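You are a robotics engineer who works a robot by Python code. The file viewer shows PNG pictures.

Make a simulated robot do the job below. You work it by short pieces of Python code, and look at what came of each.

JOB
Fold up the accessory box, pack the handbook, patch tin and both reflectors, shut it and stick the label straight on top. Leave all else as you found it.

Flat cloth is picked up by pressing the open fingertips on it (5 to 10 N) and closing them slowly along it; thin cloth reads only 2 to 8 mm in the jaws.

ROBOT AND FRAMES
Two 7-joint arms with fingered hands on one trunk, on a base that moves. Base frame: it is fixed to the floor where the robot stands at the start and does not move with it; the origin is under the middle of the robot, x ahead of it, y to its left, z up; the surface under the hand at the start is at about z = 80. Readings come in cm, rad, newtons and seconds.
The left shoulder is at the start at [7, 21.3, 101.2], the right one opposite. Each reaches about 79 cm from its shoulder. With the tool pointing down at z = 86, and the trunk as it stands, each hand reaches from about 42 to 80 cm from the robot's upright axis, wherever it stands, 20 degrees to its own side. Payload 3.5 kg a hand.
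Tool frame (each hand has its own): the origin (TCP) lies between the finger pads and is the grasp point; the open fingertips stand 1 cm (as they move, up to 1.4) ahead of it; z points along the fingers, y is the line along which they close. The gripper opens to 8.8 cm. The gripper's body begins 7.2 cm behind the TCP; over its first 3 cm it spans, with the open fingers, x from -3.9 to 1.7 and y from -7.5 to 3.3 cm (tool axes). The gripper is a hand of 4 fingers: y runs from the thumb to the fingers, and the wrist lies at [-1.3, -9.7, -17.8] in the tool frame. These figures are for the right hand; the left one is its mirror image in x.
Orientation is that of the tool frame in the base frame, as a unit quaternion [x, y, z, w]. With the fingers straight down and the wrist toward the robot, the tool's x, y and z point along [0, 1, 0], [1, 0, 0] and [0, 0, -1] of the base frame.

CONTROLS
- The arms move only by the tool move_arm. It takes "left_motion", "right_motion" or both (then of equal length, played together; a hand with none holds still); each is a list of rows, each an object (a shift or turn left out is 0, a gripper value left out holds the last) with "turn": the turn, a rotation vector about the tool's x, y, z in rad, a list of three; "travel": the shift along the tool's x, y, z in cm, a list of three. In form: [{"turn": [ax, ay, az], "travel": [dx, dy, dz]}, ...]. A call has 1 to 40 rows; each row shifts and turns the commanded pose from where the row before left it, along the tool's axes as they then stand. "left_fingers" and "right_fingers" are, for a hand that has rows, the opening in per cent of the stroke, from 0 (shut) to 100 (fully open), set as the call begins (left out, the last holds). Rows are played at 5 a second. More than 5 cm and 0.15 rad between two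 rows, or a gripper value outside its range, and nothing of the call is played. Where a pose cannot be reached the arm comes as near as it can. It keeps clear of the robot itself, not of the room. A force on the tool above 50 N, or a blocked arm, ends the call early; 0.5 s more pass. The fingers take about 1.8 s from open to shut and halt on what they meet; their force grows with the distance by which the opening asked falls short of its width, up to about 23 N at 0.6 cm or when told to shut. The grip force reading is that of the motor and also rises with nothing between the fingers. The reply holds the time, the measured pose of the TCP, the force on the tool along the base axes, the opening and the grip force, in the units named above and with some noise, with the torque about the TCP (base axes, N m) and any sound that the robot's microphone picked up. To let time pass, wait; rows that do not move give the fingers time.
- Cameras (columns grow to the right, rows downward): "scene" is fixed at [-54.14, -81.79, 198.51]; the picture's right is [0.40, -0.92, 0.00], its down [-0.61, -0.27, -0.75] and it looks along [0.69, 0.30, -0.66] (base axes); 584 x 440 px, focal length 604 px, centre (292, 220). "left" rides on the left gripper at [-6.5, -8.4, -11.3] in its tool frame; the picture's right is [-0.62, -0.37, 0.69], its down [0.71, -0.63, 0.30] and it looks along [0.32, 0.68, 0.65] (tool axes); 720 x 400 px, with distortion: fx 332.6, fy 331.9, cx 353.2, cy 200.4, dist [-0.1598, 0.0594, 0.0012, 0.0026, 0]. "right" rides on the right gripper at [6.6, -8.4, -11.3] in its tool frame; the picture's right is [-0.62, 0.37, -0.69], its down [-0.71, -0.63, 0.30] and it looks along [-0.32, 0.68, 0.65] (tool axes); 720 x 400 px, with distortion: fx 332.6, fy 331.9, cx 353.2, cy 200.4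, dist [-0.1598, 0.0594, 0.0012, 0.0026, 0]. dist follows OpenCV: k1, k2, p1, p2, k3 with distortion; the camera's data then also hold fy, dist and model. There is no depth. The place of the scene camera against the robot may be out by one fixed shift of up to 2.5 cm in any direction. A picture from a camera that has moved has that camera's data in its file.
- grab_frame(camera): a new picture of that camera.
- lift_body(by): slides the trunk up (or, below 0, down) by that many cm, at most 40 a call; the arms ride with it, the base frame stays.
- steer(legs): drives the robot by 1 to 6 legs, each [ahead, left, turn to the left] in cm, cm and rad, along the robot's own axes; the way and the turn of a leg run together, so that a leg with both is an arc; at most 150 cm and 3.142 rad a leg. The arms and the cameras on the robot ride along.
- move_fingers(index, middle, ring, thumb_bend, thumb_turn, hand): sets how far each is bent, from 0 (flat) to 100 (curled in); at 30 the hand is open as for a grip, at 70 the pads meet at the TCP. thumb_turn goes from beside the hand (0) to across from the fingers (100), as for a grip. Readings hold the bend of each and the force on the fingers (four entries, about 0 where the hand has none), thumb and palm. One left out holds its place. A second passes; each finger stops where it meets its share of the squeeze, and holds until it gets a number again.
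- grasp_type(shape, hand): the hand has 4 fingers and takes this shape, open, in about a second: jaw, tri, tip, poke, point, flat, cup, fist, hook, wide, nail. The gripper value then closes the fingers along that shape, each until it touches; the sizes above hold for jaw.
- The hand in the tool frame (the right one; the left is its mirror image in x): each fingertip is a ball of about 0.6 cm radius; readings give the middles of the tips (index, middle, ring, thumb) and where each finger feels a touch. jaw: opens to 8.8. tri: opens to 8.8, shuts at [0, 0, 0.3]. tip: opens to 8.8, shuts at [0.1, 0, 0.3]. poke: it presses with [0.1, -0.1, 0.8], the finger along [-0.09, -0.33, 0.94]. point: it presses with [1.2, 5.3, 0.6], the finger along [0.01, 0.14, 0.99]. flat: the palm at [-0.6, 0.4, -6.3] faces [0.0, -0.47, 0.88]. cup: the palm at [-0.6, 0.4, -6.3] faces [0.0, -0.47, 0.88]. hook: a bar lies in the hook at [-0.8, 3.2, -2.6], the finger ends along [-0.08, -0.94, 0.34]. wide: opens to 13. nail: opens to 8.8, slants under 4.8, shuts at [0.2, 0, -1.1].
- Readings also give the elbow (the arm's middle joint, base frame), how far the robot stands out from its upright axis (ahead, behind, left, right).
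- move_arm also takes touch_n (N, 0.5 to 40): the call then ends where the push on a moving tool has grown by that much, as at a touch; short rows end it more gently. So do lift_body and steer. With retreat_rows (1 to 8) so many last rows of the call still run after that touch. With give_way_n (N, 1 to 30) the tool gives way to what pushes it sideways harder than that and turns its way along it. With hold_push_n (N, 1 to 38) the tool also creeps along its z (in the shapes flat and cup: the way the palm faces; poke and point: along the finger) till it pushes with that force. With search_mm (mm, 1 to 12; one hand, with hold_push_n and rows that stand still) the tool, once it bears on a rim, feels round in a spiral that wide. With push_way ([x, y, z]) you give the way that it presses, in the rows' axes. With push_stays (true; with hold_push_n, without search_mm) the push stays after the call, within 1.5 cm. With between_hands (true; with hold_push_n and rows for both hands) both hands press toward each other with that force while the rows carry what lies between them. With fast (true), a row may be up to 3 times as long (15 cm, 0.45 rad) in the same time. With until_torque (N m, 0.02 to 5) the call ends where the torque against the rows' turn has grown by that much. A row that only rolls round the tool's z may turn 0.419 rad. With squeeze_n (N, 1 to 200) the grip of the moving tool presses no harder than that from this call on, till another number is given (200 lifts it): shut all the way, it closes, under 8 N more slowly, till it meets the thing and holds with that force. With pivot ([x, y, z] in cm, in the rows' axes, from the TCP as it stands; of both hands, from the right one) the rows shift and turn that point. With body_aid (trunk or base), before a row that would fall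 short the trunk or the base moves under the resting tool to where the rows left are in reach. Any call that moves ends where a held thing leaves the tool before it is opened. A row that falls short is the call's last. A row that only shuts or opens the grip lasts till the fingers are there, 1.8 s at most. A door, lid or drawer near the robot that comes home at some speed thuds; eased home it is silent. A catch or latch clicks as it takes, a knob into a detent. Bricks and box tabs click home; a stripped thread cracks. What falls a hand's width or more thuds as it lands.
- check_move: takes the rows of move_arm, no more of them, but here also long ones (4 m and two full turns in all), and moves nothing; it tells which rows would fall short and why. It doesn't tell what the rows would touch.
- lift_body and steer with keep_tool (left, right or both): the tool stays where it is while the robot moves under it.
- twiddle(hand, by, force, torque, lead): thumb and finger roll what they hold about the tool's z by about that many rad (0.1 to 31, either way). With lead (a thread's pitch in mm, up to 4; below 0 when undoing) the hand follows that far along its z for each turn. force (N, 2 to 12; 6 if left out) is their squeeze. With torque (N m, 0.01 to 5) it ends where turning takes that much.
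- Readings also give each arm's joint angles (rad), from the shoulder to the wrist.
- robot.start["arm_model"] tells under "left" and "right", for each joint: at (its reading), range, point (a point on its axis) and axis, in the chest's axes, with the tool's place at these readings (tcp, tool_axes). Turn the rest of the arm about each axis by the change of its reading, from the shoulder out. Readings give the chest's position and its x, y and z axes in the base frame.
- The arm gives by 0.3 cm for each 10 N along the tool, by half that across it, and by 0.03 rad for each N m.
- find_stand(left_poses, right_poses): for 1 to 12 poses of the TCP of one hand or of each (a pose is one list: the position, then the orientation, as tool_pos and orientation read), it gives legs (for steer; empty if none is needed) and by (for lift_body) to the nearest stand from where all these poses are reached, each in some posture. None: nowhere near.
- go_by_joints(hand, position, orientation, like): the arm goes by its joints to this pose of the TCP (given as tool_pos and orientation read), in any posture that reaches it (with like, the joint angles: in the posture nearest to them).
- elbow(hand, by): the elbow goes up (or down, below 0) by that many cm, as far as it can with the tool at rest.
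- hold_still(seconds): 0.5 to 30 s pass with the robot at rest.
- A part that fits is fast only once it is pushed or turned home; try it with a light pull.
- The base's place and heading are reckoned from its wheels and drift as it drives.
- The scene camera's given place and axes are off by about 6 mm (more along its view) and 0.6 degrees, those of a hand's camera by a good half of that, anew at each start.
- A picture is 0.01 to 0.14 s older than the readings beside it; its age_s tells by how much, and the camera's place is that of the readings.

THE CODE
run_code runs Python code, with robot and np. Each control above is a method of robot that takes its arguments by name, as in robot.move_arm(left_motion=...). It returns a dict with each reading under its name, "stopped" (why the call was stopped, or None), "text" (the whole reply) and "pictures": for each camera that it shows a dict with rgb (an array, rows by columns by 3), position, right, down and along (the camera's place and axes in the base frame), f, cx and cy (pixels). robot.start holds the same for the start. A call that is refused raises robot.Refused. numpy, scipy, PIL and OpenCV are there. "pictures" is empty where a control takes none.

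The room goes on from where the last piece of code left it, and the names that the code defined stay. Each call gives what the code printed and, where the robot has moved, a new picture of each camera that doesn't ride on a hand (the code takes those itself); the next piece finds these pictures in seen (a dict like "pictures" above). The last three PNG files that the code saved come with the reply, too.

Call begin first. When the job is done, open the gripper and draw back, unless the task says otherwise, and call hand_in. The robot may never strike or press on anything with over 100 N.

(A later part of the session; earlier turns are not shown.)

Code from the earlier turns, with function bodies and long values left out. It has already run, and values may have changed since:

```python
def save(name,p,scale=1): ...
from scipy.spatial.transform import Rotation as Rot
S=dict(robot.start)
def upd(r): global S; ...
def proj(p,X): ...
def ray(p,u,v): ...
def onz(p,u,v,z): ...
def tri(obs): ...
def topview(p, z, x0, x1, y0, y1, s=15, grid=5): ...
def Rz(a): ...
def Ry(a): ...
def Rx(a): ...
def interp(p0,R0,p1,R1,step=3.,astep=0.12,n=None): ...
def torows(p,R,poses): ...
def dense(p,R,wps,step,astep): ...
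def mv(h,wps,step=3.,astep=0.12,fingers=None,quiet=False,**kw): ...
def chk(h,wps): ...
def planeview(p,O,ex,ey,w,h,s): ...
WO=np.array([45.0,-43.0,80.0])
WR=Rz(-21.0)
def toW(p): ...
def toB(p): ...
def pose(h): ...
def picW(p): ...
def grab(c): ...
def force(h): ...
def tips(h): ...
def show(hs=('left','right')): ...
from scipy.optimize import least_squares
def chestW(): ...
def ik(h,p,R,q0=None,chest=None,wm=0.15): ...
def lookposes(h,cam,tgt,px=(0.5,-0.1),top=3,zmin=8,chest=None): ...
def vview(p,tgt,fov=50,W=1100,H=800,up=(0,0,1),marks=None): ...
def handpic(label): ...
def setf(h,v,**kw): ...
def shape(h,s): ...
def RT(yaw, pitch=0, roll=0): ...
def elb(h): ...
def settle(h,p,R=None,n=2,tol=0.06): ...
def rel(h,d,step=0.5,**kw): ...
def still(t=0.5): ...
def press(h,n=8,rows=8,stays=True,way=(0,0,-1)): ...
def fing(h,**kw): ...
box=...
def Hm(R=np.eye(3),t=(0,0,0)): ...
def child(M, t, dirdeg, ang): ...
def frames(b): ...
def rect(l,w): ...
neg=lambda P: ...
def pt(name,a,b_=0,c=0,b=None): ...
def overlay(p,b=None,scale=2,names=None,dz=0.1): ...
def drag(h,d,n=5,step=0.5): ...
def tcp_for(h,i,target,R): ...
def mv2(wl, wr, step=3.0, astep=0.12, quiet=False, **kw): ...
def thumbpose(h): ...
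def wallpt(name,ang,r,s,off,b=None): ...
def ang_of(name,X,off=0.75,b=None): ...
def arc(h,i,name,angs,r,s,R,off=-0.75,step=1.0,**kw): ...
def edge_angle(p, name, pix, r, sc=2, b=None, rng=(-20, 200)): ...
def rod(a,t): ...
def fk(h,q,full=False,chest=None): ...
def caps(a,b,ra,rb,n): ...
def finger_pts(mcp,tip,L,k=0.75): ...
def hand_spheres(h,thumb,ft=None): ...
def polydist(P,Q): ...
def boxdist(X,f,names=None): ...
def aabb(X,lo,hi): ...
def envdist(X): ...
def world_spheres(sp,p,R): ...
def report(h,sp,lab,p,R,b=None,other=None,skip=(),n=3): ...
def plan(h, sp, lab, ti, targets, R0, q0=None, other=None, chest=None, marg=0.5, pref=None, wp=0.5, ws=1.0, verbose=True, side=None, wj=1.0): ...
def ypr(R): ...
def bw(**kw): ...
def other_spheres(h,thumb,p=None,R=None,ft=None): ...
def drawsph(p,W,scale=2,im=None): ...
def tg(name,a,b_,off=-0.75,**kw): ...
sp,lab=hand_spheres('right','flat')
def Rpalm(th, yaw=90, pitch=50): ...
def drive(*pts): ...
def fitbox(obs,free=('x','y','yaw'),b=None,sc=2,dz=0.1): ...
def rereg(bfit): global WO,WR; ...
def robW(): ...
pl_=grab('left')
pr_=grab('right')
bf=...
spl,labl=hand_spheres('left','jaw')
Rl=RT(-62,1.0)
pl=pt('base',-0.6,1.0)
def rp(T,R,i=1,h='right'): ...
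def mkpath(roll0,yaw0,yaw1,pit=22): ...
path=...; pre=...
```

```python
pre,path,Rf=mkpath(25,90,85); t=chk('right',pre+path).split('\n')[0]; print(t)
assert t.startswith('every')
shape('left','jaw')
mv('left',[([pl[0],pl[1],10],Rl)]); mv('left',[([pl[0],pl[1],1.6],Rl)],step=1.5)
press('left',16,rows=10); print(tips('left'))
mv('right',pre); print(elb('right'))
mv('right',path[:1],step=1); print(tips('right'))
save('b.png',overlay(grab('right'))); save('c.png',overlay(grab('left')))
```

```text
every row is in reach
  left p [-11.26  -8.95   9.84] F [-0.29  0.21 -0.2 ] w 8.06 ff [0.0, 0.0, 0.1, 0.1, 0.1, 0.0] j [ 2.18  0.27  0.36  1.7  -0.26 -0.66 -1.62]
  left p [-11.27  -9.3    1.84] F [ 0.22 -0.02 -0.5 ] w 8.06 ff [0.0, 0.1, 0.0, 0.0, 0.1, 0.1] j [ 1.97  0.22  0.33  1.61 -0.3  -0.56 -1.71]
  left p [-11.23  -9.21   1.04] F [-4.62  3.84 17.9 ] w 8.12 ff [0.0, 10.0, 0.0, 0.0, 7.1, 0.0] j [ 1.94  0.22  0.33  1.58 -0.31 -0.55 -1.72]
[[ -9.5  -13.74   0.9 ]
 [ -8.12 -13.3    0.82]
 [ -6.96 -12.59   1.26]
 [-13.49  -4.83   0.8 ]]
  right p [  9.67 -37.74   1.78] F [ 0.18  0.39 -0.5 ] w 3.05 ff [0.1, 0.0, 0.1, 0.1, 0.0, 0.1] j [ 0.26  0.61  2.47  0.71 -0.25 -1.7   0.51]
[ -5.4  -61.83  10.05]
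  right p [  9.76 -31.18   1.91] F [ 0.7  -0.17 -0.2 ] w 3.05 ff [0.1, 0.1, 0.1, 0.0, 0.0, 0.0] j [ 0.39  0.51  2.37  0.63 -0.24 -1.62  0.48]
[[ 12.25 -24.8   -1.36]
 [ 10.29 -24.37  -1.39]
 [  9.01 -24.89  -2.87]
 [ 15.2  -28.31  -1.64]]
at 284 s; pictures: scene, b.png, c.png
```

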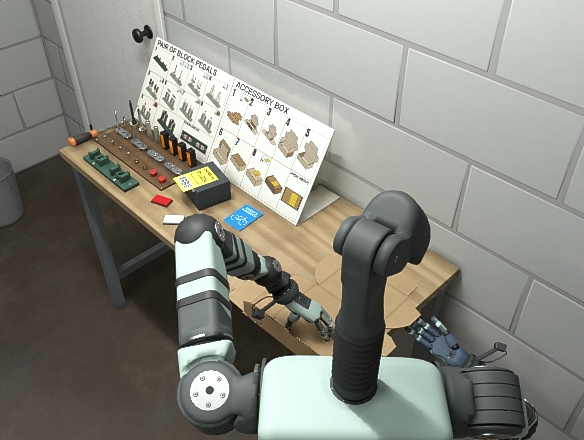

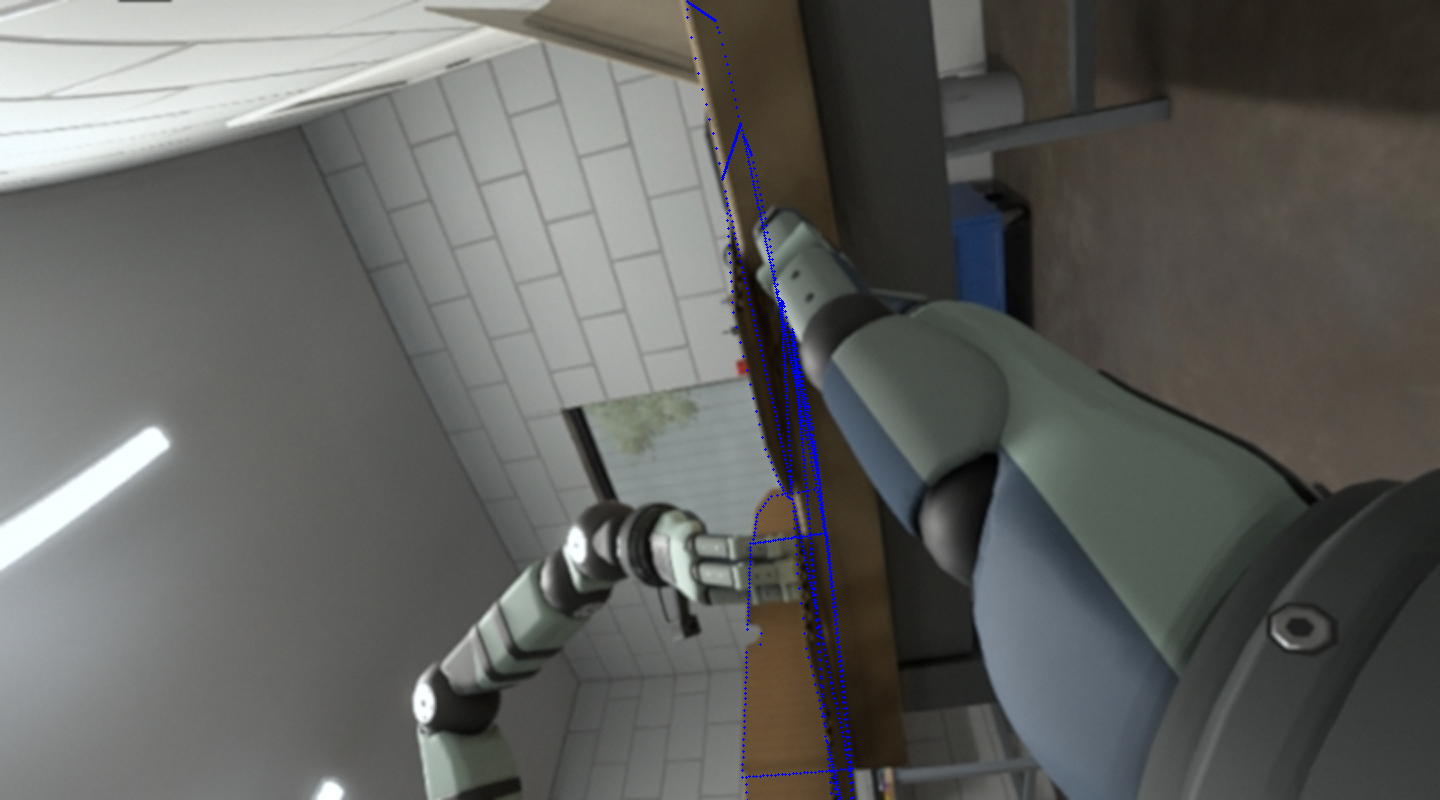

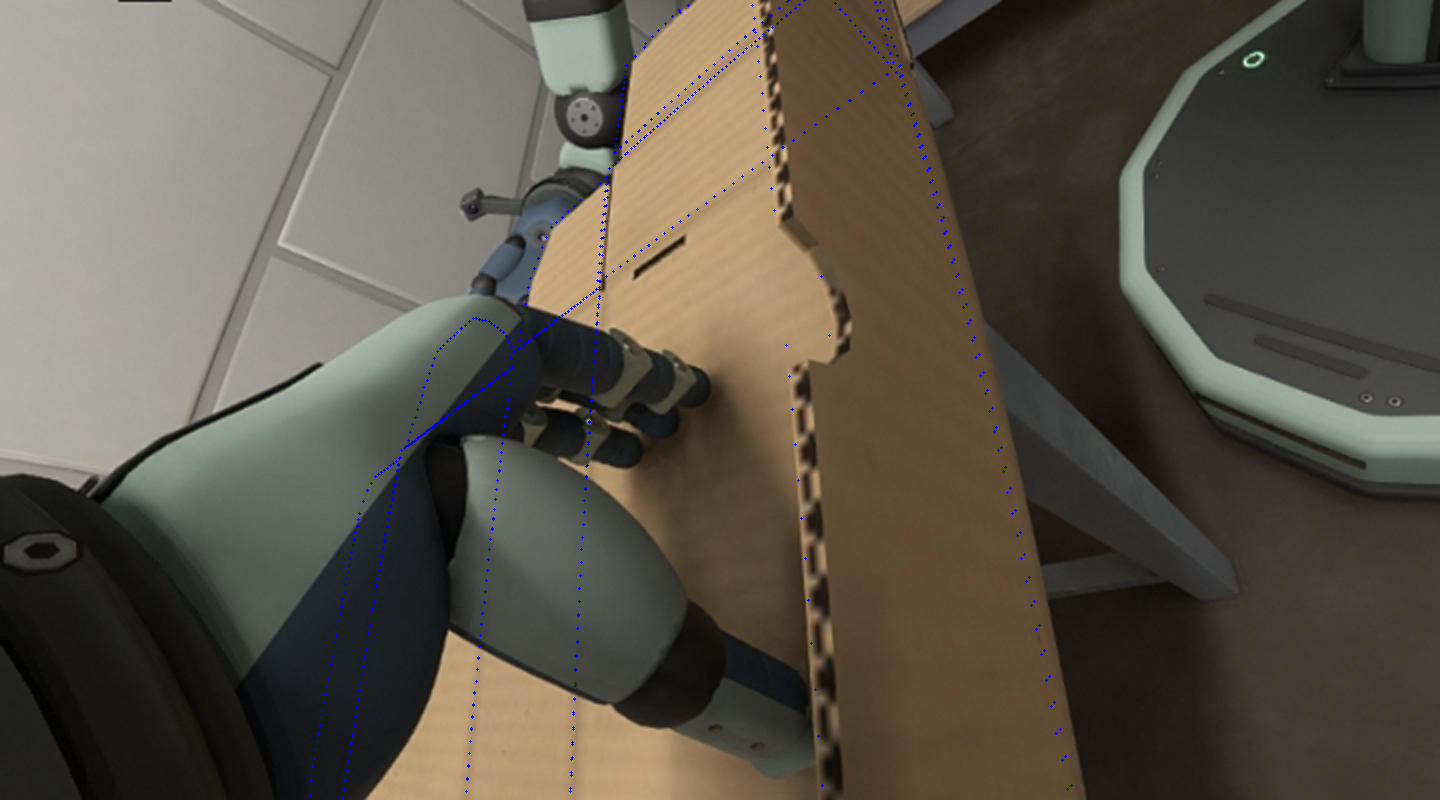

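```python
def st(h): 
    o='left' if h=='right' else 'right'
    print('   F',force(h),'ff',S[h+'_finger forces'],'other',force(o),S[o+'_finger forces'])
def ovl(b=None):
    global pl_,pr_
    pl_=grab('left');pr_=grab('right')
    save('b.png',overlay(pr_,b)); save('c.png',overlay(pl_,b))
for a in(0,7,14,21,28):
    mv('right',[rp(tg('DR',3.8-a/28*0.8,7.5-a/28,B=a)[0],Rf(a))],step=1,quiet=True); print(a,tips('right')[1]); st('right')
ovl(bw(B=24))
```

```text
0 [  9.82 -23.92  -0.59]
   F [-0.54 -0.84 -0.4 ] ff [0.1, 0.0, 0.0, 0.1, 0.1, 0.0] other [-3.79  2.76 17.1 ] [0.0, 9.6, 0.0, 0.1, 7.5, 0.0]
7 [  9.9  -23.92   0.9 ]
   F [-0.21 -0.29 -0.6 ] ff [0.0, 0.5, 0.1, 0.0, 0.0, 0.1] other [-3.9   1.33 17.5 ] [0.1, 9.5, 0.1, 0.1, 7.6, 0.1]
14 [  8.89 -23.46   2.32]
   F [ 1.01  0.16 -1.1 ] ff [1.1, 0.1, 0.0, 0.0, 0.0, 0.0] other [-4.2   1.86 16.9 ] [0.0, 9.1, 0.0, 0.1, 7.9, 0.0]
21 [  8.6  -23.47   4.48]
   F [ 0.51 -0.24 -1.9 ] ff [0.1, 1.8, 0.0, 0.0, 0.0, 0.0] other [-4.64  1.59 16.6 ] [0.0, 9.8, 0.0, 0.0, 7.3, 0.0]
28 [  8.   -23.24   5.53]
   F [ 1.67 -0.77 -1.4 ] ff [0.0, 2.1, 0.1, 0.0, 0.0, 0.1] other [-3.79  1.9  17.4 ] [0.0, 10.3, 0.0, 0.0, 6.9, 0.1]
at 291 s; pictures: scene, b.png, c.png
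```

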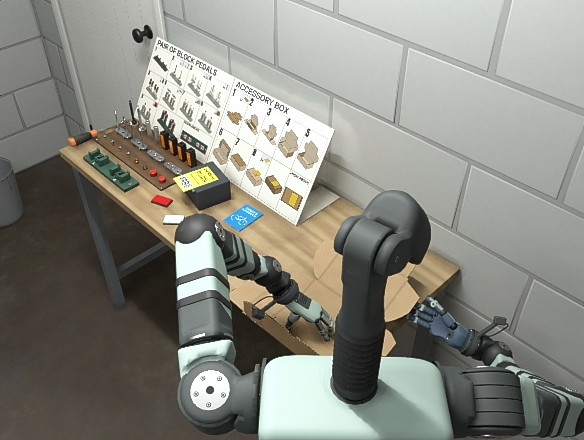

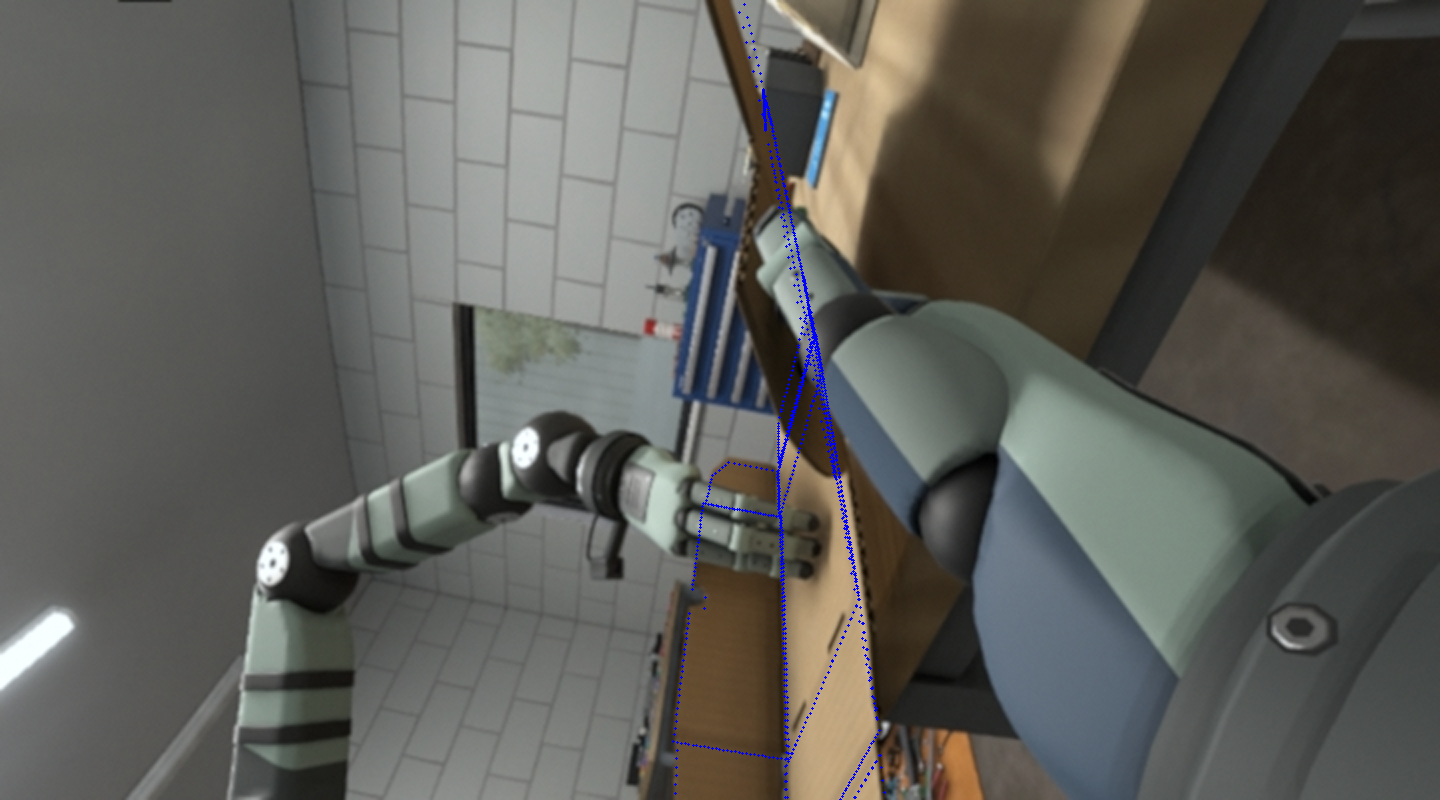

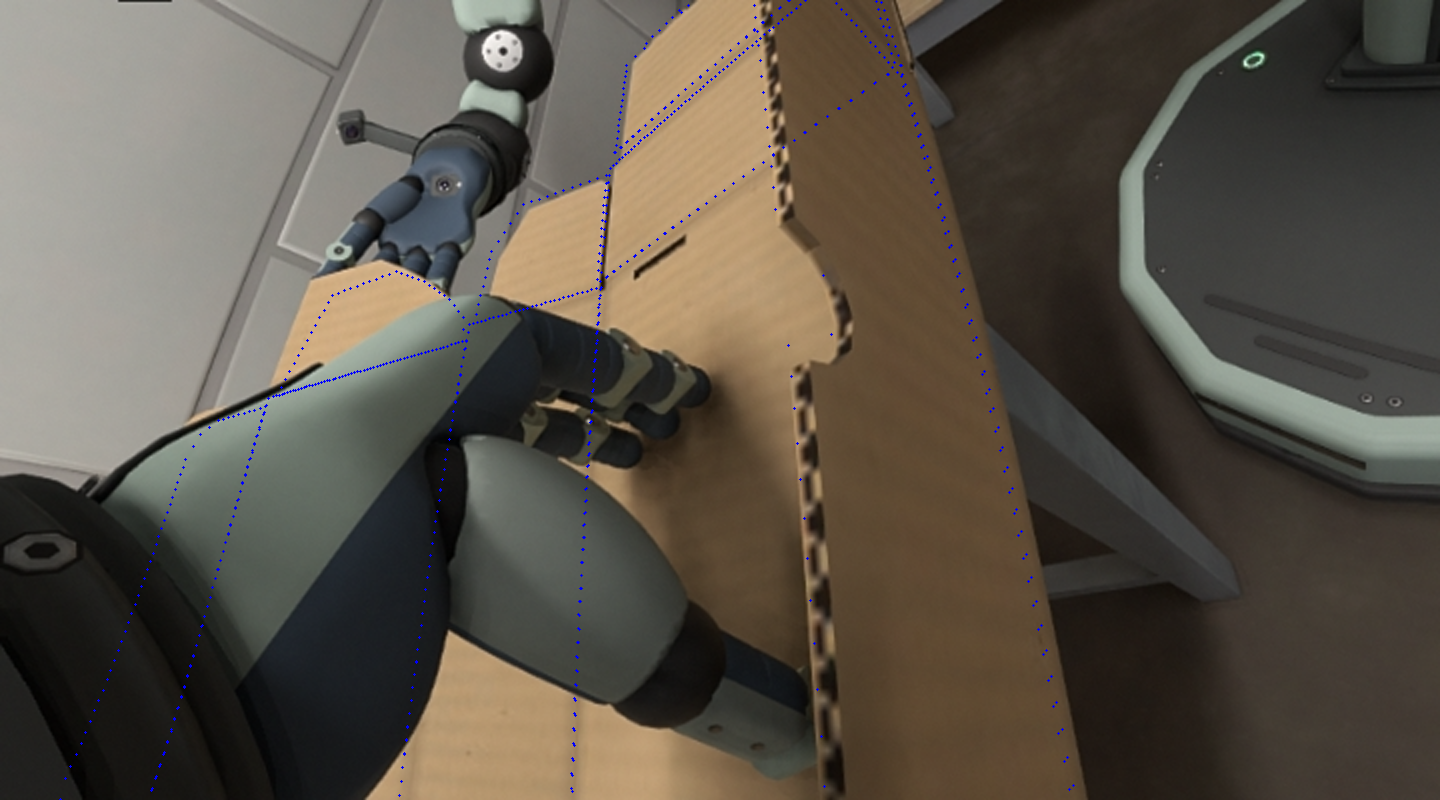

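```python
def lidT(a,r=4.0,s=-8.0): return rp(tg('lid',r,s,B=a)[0],Rf(a))
mv('right',[rp(tg('DR',0.5,5.5,B=30)[0],Rf(30)),lidT(33)],step=0.8,quiet=True); st('right')
for a in(45,60,75,90):
    mv('right',[lidT(a-8),lidT(a)],step=1,quiet=True); print(a,tips('right')[1],np.array(S['right_joint angles'])); st('right')
ovl(bw(B=87,lid=8))
```

```text
F [-0.5  -1.25 -3.  ] ff [0.0, 2.7, 0.0, 0.0, 0.0, 0.0] other [-3.77  1.27 16.9 ] [0.0, 10.5, 0.1, 0.0, 6.5, 0.0]
45 [  4.11 -18.22   7.36] [ 0.68  0.92  1.76  1.39 -0.41 -1.05  0.05]
   F [ 0.79  0.18 -2.3 ] ff [0.0, 2.8, 0.0, 0.0, 0.0, 0.0] other [-3.68  3.33 15.1 ] [0.1, 9.0, 0.0, 0.0, 6.2, 0.1]
60 [  1.41 -18.7    9.68] [ 0.84  1.03  1.59  1.59 -0.34 -0.92 -0.18]
   F [ 1.07  0.29 -1.5 ] ff [0.1, 2.3, 0.0, 0.0, 0.0, 0.0] other [-3.18  2.56 17.2 ] [0.0, 11.2, 0.0, 0.0, 5.9, 0.0]
75 [ -0.32 -18.42  10.26] [ 0.98  1.09  1.47  1.73 -0.22 -0.77 -0.41]
   F [ 1.82  0.56 -1.6 ] ff [0.0, 2.2, 0.0, 0.1, 0.1, 0.0] other [-2.24  1.73 13.9 ] [0.0, 7.7, 0.0, 0.0, 6.5, 0.1]
90 [ -3.52 -18.46  10.41] [ 1.1   1.14  1.39  1.91 -0.1  -0.58 -0.63]
   F [ 1.73  1.38 -0.3 ] ff [0.1, 1.6, 0.1, 0.0, 0.0, 0.0] other [-3.1   2.05 16.6 ] [0.0, 10.9, 0.1, 0.0, 5.6, 0.0]
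at 301 s; pictures: scene, b.png, c.png
```

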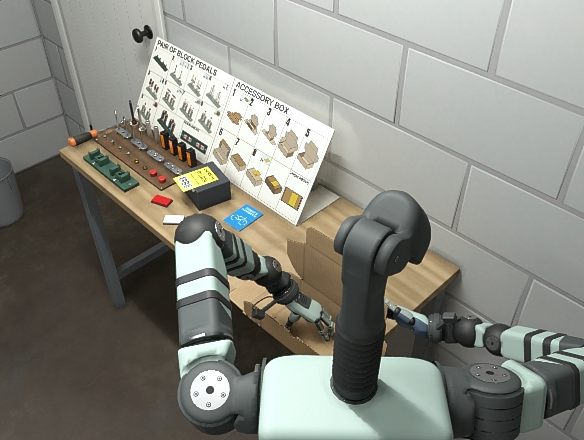

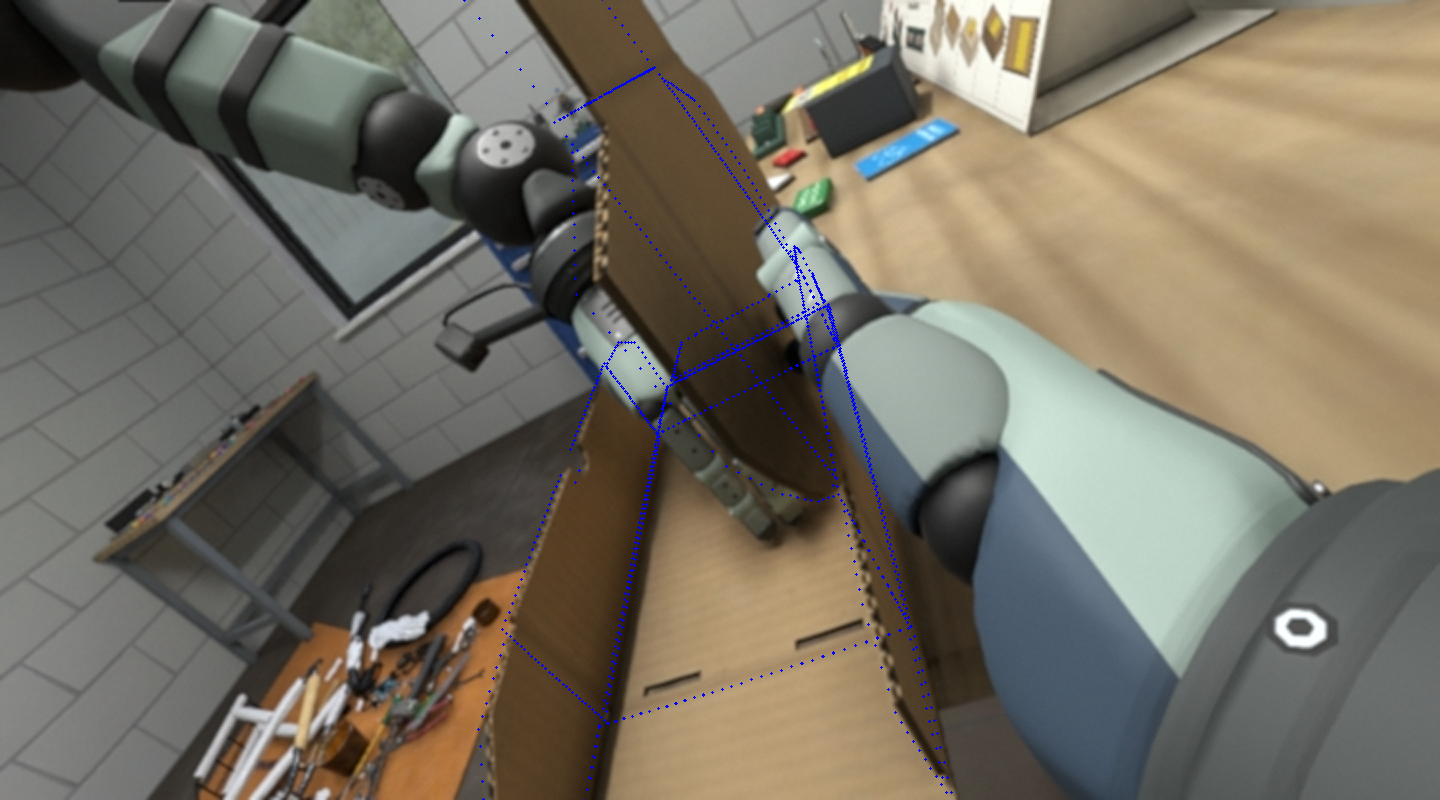

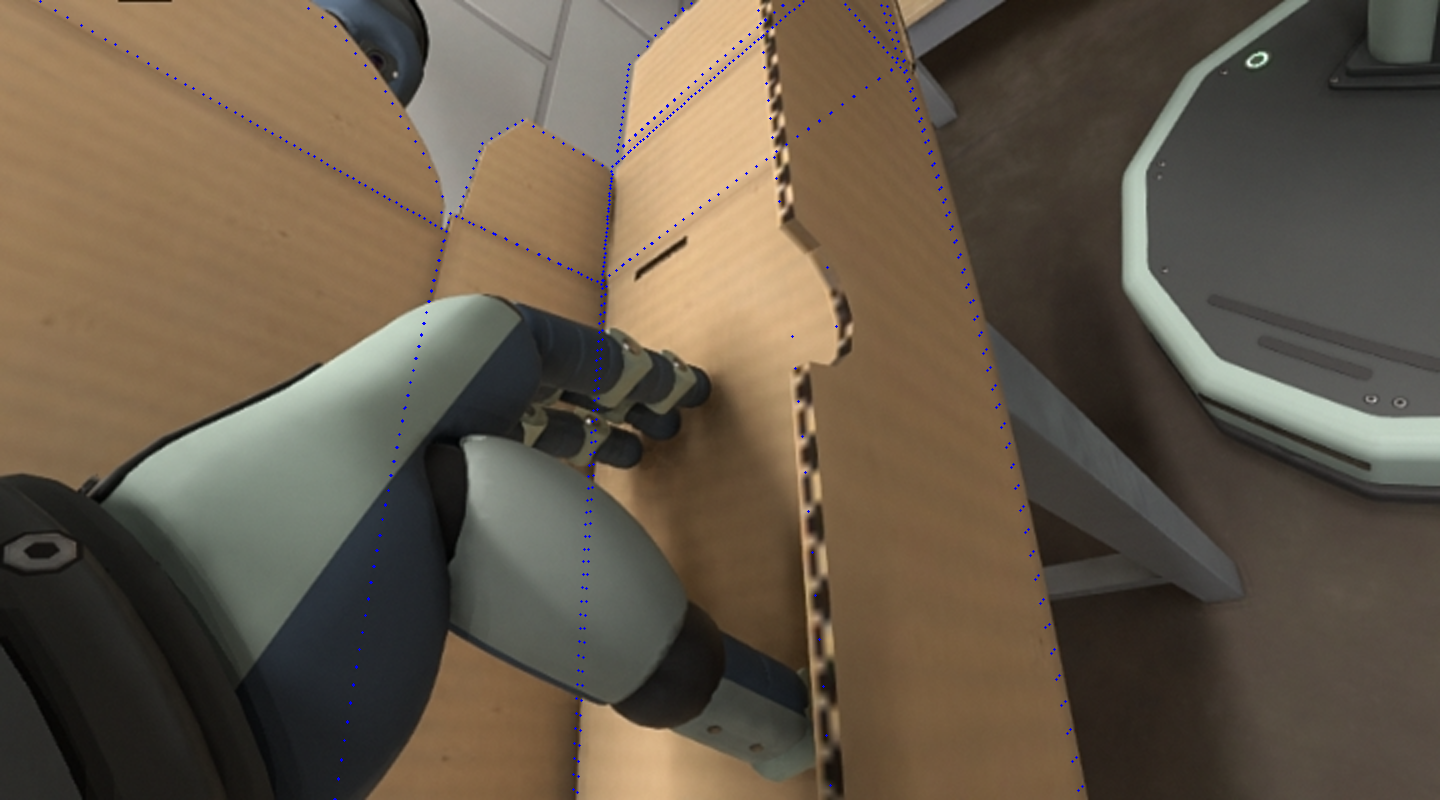

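```python
for a in(75,62,52,45):
    mv('right',[lidT(a)],step=1,quiet=True); print(a,tips('right')[1]); st('right')
rel('left',[0,0,3],step=1.5,quiet=True)
p,R=pose('left'); mv('left',[([p[0],p[1],10],R)],step=2)
setf('left',75)
spl,labl=hand_spheres('left','auto'); print(S['left_fingertips'])
Rl=RT(-15,1.0); pl=pt('base',0.8,20.8); pl[2]=1.1
for B in(110,120,128): print(B,report('left',spl,labl,pl,Rl,bw(B=B,lid=8),skip=('t0','t1','t2','t3','f0','f1','f2'),n=5))
wp=[([pl[0],pl[1],10],Rl),([pl[0],pl[1],1.7],Rl)]
print(chk('left',wp))
```

```text
75 [ -0.05 -17.98   9.56]
   F [ 0.37  0.45 -0.4 ] ff [0.0, 1.0, 0.0, 0.0, 0.0, 0.0] other [-2.3   0.75 16.6 ] [0.1, 9.0, 0.0, 0.0, 7.1, 0.0]
62 [  1.6  -18.05   8.67]
   F [-0.2   0.25 -0.6 ] ff [0.2, 0.0, 0.0, 0.1, 0.0, 0.0] other [-2.15  1.77 15.6 ] [0.0, 9.3, 0.1, 0.0, 6.8, 0.0]
52 [  2.75 -18.74   8.27]
   F [-0.49 -0.4   0.5 ] ff [0.0, 0.1, 0.0, 0.0, 0.0, 0.0] other [-2.53  1.94 16.3 ] [0.1, 9.3, 0.1, 0.0, 6.6, 0.0]
45 [  4.14 -18.21   6.76]
   F [ 0.59 -0.74 -0.3 ] ff [0.0, 0.0, 0.0, 0.0, 0.1, 0.0] other [-2.27  2.68 16.2 ] [0.1, 9.8, 0.1, 0.0, 6.3, 0.1]
  left p [-11.24  -9.36   9.81] F [0.43 0.27 0.6 ] w 8.23 ff [0.0, 0.1, 0.0, 0.1, 0.0, 0.0] j [ 2.19  0.25  0.34  1.7  -0.29 -0.65 -1.61]
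[[-0.5, 4.16, 0.38], [0.91, 3.83, 0.41], [2.27, 3.86, -0.07], [0.03, -3.65, 0.26]]
110 th/L3 0.6 th/env 0.9 th/L2 3.2 th/L 3.9 palm/DL 4.3
120 th/L3 0.6 th/env 0.9 th/L2 3.2 th/L 3.9 palm/DL 4.0
128 th/L3 0.6 th/env 0.9 cam/DL 3.0 th/L2 3.2 th/L 3.9
every row is in reach
left fingertips at the last pose, as now bent (base frame): [[43.1, -34.6, 81.5], [43.6, -33.3, 81.5], [44.4, -32.1, 81.9], [37.0, -29.7, 81.4]]
at 310 s; pictures: scene
```

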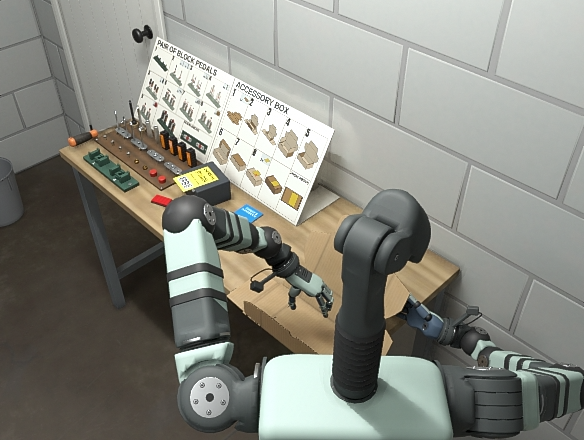

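```python
mv('left',wp,step=2.5)
press('left',20,rows=12); print(tips('left'))
for a in(70,90,120): print(report('right',sp,lab,*lidT(a,3.5,-3),bw(B=a),skip=('t1',)))
print(chk('right',[lidT(50,3.5,-3),lidT(90,3.5,-3),lidT(128,3.5,-3)]).split('\n')[0])
mv('right',[lidT(50,3.5,-3)],step=1,quiet=True); st('right')
for a in(70,90,105,120):
    mv('right',[lidT(a-8,3.5,-3),lidT(a,3.5,-3)],step=1,quiet=True); print(a,tips('right')[1],np.array(S['right_joint angles'])); st('right')
still(1)
ovl(bw(B=117,lid=7))
```

```text
left p [-9.56 10.53  1.74] F [-0.93 -0.66 -0.4 ] w 6.72 ff [0.0, 0.0, 0.1, 0.0, 0.0, 0.0] j [ 1.86  0.45  0.33  1.25 -0.24 -0.44 -1.24]
  left p [-9.4  10.54  1.25] F [-3.15 -2.44 20.4 ] w 6.83 ff [0.0, 5.8, 0.0, 0.0, 15.1, 0.1] j [ 1.83  0.43  0.33  1.21 -0.24 -0.44 -1.24]
[[ -5.77   9.04   0.88]
 [ -5.37  10.41   1.04]
 [ -5.08  11.74   1.42]
 [-13.38  11.64   1.02]]
t0/lid 0.3 f1/lid 0.7 t2/lid 1.1
t0/lid 0.5 f1/lid 0.7 t2/lid 0.9
t0/lid 0.7 f1/lid 0.7 t2/lid 0.8
every row is in reach
   F [ 0.18  0.39 -0.4 ] ff [0.0, 0.0, 0.0, 0.0, 0.0, 0.1] other [-1.51 -0.24 18.1 ] [0.8, 2.7, 0.0, 0.0, 15.4, 0.0]
70 [  0.07 -13.29   9.15] [ 1.02  0.92  1.43  1.59 -0.32 -0.75 -0.27]
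   F [ 1.09  0.51 -0.1 ] ff [0.0, 1.0, 0.0, 0.0, 0.1, 0.0] other [ 0.03 -0.09 18.4 ] [0.0, 3.7, 0.0, 0.1, 15.4, 0.0]
90 [ -3.25 -13.26   9.7 ] [ 1.21  0.98  1.3   1.83 -0.17 -0.51 -0.55]
   F [0.8  0.72 0.5 ] ff [0.0, 1.6, 0.0, 0.0, 0.0, 0.1] other [ 0.01 -1.17 19.  ] [0.1, 4.3, 0.1, 0.0, 15.5, 0.0]
105 [ -5.79 -13.27   9.87] [ 1.29  0.99  1.24  1.97 -0.09 -0.31 -0.73]
   F [2.05 0.22 0.6 ] ff [0.0, 1.7, 0.0, 0.0, 0.0, 0.0] other [-0.6  -2.14 18.5 ] [0.2, 4.4, 0.0, 0.0, 14.7, 0.0]
120 [ -8.2  -13.36   9.34] [ 1.32  0.98  1.23  2.1  -0.02 -0.07 -0.9 ]
   F [1.4  0.84 1.6 ] ff [0.1, 1.9, 0.0, 0.1, 0.0, 0.0] other [-0.64 -1.73 19.8 ] [0.1, 4.8, 0.0, 0.0, 14.8, 0.1]
at 327 s; pictures: scene, b.png, c.png
```

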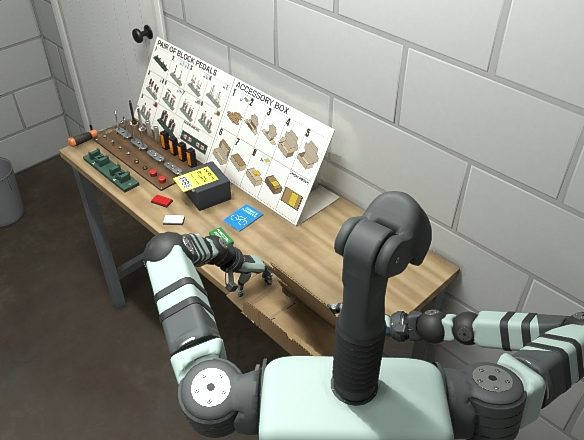

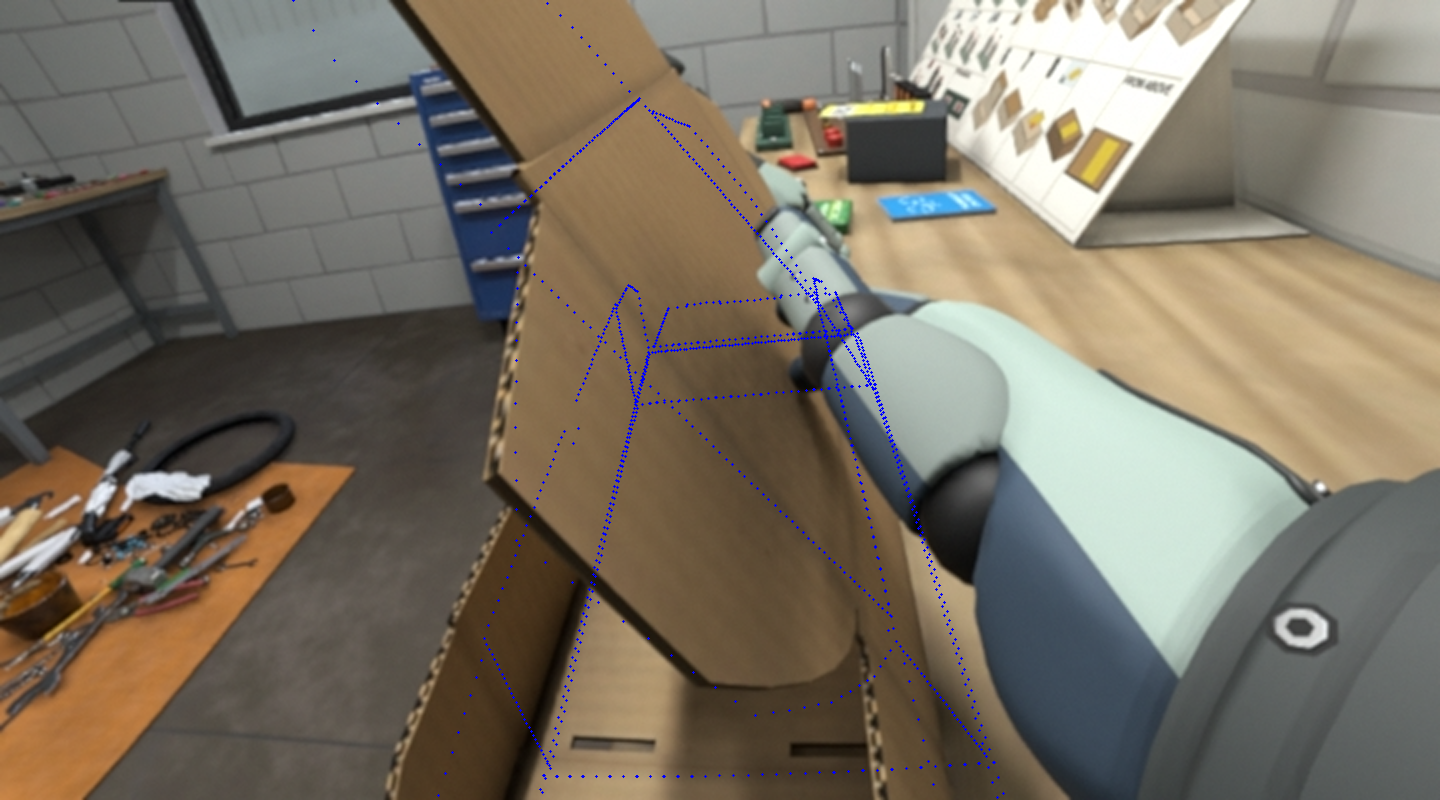

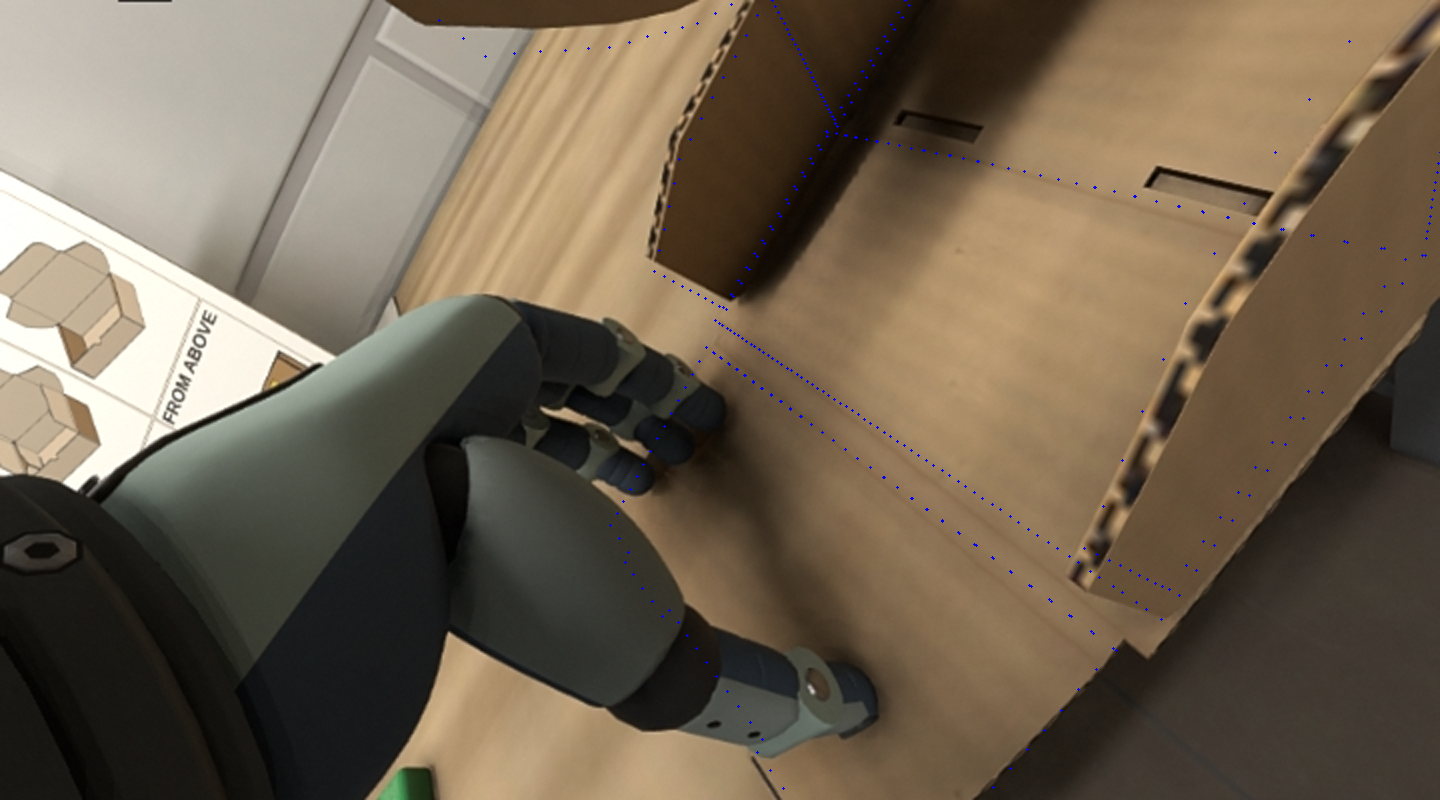

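```python
bf=fitbox([(pl_,'base',3.5,10.2,939,126),(pl_,'BL',6.25,-4.6,654,257),(pl_,'FL',6.25,4.6,1080,583),(pl_,'L',6.4,6.75,1148,655),(pr_,'base',-3.5,-10.2,612,744),(pr_,'DR',5.55,10.2,492,479),(pr_,'DR',5.55,5.6,700,683)],free=('x','y','yaw','B','F','lid'),b=bw(B=117,lid=7),dz=0.05)
box['c']=bf['c'];box['yaw']=bf['yaw'];box['F']=bf['F']
mv('right',[lidT(126,3.5,-3)],step=1,quiet=True); st('right'); still(1.5)
for a in(110,98,90,84,72):
    mv('right',[lidT(a,3.5,-3)],step=1,quiet=True); print(a,tips('right')[1]); st('right')
ovl(bw(B=87,lid=0))
```

```text
{'x': np.float64(-11.54), 'y': np.float64(-10.06), 'yaw': np.float64(-3.26), 'B': np.float64(114.58), 'F': np.float64(90.53), 'lid': np.float64(1.4)} res [[-1.4, 0.5], [-0.9, 3.7], [-2.6, 3.3], [2.8, -4.1], [-3.1, 2.2], [-1.5, -1.5], [2.5, 4.3]]
   F [1.32 1.34 2.  ] ff [0.0, 2.0, 0.0, 0.1, 0.0, 0.1] other [-1.59 -2.61 20.7 ] [0.1, 5.1, 0.1, 0.0, 15.6, 0.1]
110 [ -8.01 -13.82   8.09]
   F [1.08 0.83 0.6 ] ff [0.0, 1.2, 0.1, 0.0, 0.1, 0.1] other [-2.64 -1.51 20.2 ] [0.1, 4.5, 0.0, 0.0, 15.8, 0.1]
98 [ -5.88 -13.24  10.77]
   F [ 0.54 -0.01  0.2 ] ff [0.1, 0.1, 0.1, 0.0, 0.0, 0.1] other [-2.02 -2.03 20.  ] [0.0, 4.3, 0.1, 0.1, 15.6, 0.1]
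90 [ -4.18 -13.44  10.24]
   F [-0.2   0.25  0.  ] ff [0.0, 0.0, 0.0, 0.1, 0.1, 0.0] other [-2.84 -1.26 19.5 ] [0.0, 4.5, 0.0, 0.0, 15.6, 0.0]
84 [ -3.29 -13.74   9.95]
   F [ 0.57 -0.11  0.2 ] ff [0.1, 0.0, 0.0, 0.1, 0.0, 0.0] other [-3.8  -1.83 19.6 ] [0.0, 4.4, 0.0, 0.0, 15.3, 0.1]
72 [ -1.18 -13.46   9.19]
   F [ 0.5   0.08 -0.4 ] ff [0.0, 0.0, 0.1, 0.0, 0.1, 0.0] other [-1.48 -1.19 19.6 ] [0.0, 3.9, 0.1, 0.0, 16.1, 0.0]
at 335 s; pictures: scene, b.png, c.png
```

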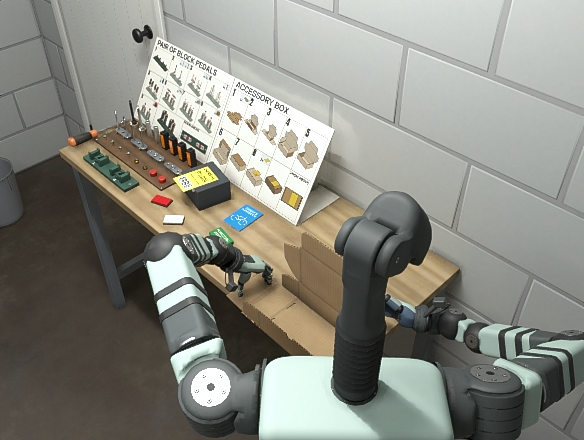

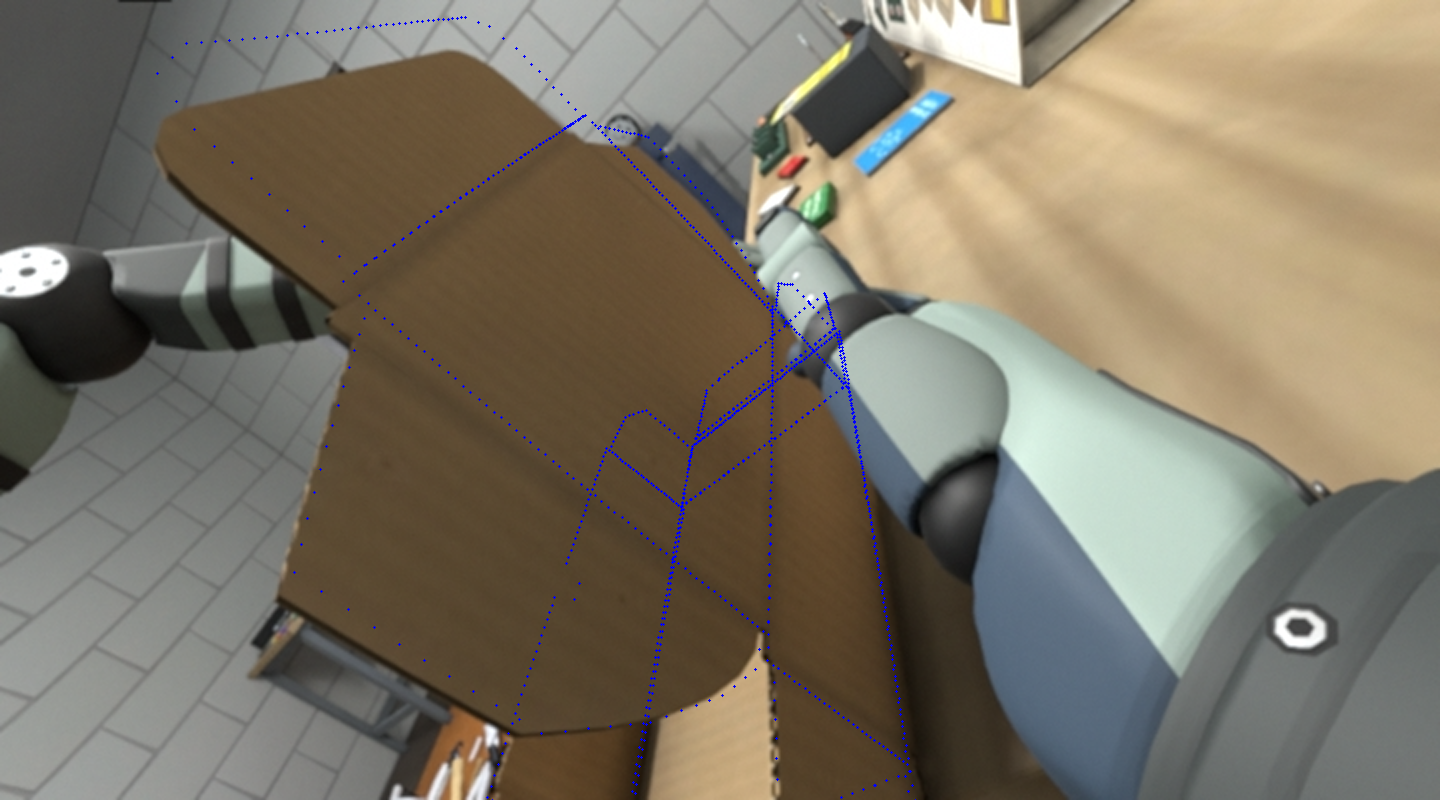

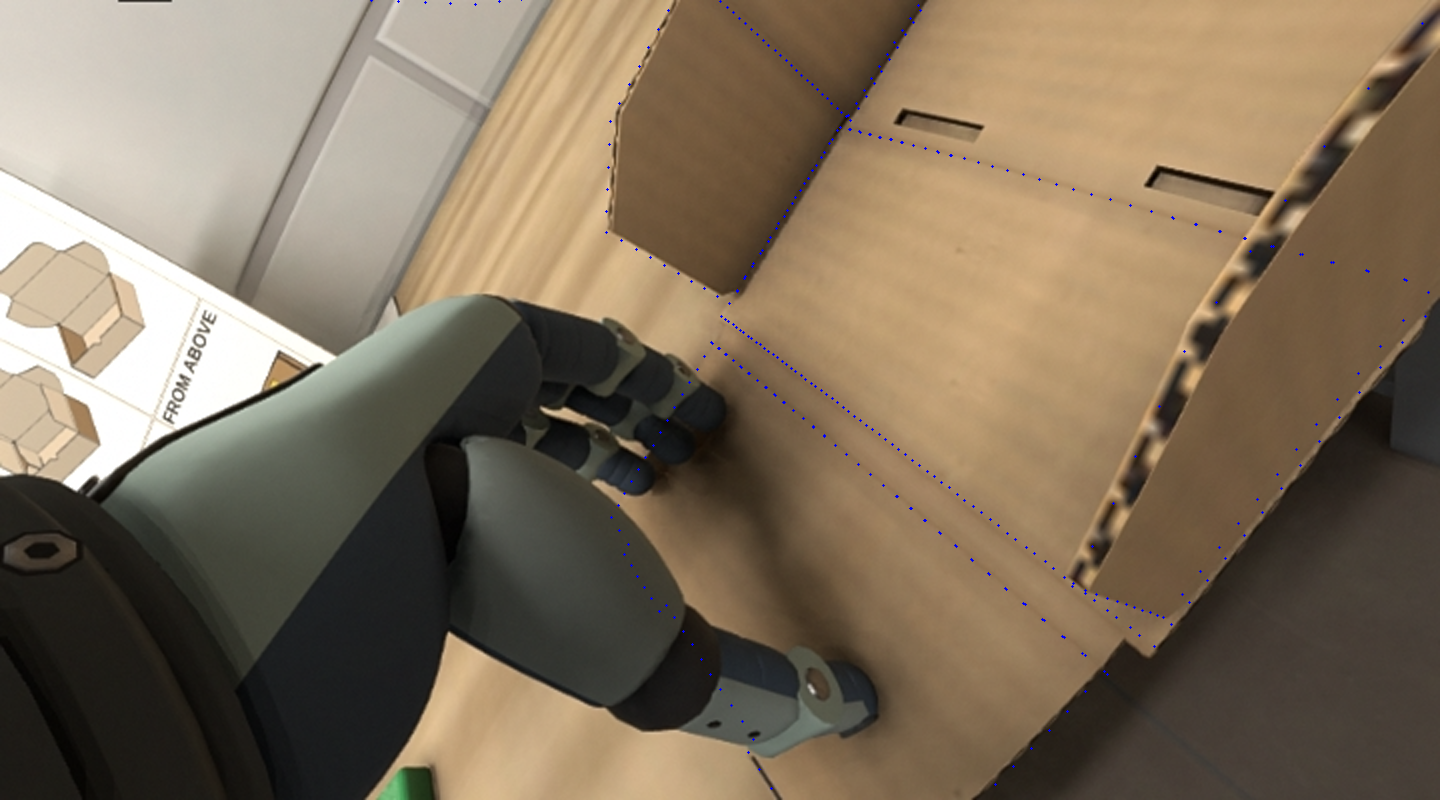

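```python
CMD={'left':None,'right':None}
def upd(r):
    for k,v in r.items():
        if k!='pictures': S[k]=v
    for h in('left','right'):
        if h+'_touch' not in r: S[h+'_touch']=None
    for k in r:
        if 'sound' in k or 'heard' in k: print('SOUND',r[k])
    return r
def cpose(h):
    p,R=pose(h); c=CMD[h]
    if c is not None and np.linalg.norm(c[0]-p)<1.5 and np.linalg.norm(Rot.from_matrix(c[1].T@R).as_rotvec())<0.15: return c
    return p,R
def unsync(): CMD['left']=CMD['right']=None
def mv(h,wps,step=3.,astep=0.12,fingers=None,quiet=False,**kw):
    p,R=cpose(h); ps=dense(p,R,wps,step,astep); rows=torows(p,R,ps)
    for i in range(0,len(rows),40):
        a={h+'_motion':rows[i:i+40]}
        if fingers is not None: a[h+'_fingers']=fingers
        r=upd(robot.move_arm(**a,**kw))
        if r['stopped']: print('STOP',r['stopped']); break
    CMD[h]=None if (r['stopped'] or 'hold_push_n' in kw or 'give_way_n' in kw or 'short' in r['text']) else ps[-1]
    if 'short' in r['text']: print([l for l in r['text'].split('\n') if 'short' in l])
    if not quiet: show([h])
    return r
def rel(h,d,step=0.5,**kw):
    p,R=cpose(h); return mv(h,[(p+np.array(d,float),R)],step=step,**kw)
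def press(h,n=8,rows=8,stays=True,way=(0,0,-1)):
    p,R=pose(h); w=[float(a) for a in R.T@np.array(way,float)]
    r=upd(robot.move_arm(**{h+'_motion':[{'travel':[0,0,0]}]*rows},hold_push_n=n,push_way=w,push_stays=stays)); CMD[h]=None
    if r['stopped']: print('STOP',r['stopped'])
    show([h]); return r
def perr(h,p,R):
    q,Q=pose(h); return q-p,np.degrees(Rot.from_matrix(Q@R.T).as_rotvec())
def settle(h,p=None,R=None,n=2,tol=0.08):
    if p is None: p,R=CMD[h]
    for i in range(n):
        q,Q=pose(h)
        if np.linalg.norm(q-p)<tol and np.linalg.norm(Rot.from_matrix(Q@R.T).as_rotvec())<0.008: break
        CMD[h]=None; mv(h,[(p,R)],quiet=True)
    CMD[h]=(np.array(p,float),R)
still(0.5)
p,R=pose('right')
for w in[(p+[2,-16,1],R),([-8,-38,14],RT(55,15)),([-12,-36,16],RT(45,5))]:
    mv('right',[w],quiet=True); print(perr('right',np.array(w[0]),w[1])); still(0.5); print('  ',perr('right',np.array(w[0]),w[1]))
shape('right','poke')
ovl(bw(B=89,lid=0))
```

```text
(array([ 0.11, -0.06, -0.24]), array([0., 0., 0.]))
   (array([ 0.11, -0.05, -0.23]), array([0., 0., 0.]))
['right hand out of reach, approached as far as the arm can: row 9 (row 9: joint 4 at its end (1 is at the shoulder); short by 0.4 cm and 0.052 rad)']
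(array([ 2.94,  0.65, -1.04]), array([13.78, 39.92,  8.  ]))
   (array([ 2.85,  0.74, -1.11]), array([13.81, 40.14,  8.14]))
['right hand out of reach, approached as far as the arm can: row 1 (row 1: joint 4 at its end (1 is at the shoulder); short by 1.2 cm and 0.105 rad)']
(array([ 6.85, -1.26, -3.11]), array([24.95, 33.09, 14.1 ]))
   (array([ 6.94, -1.22, -3.06]), array([24.95, 33.09, 14.1 ]))
at 342 s; pictures: scene, b.png, c.png
```

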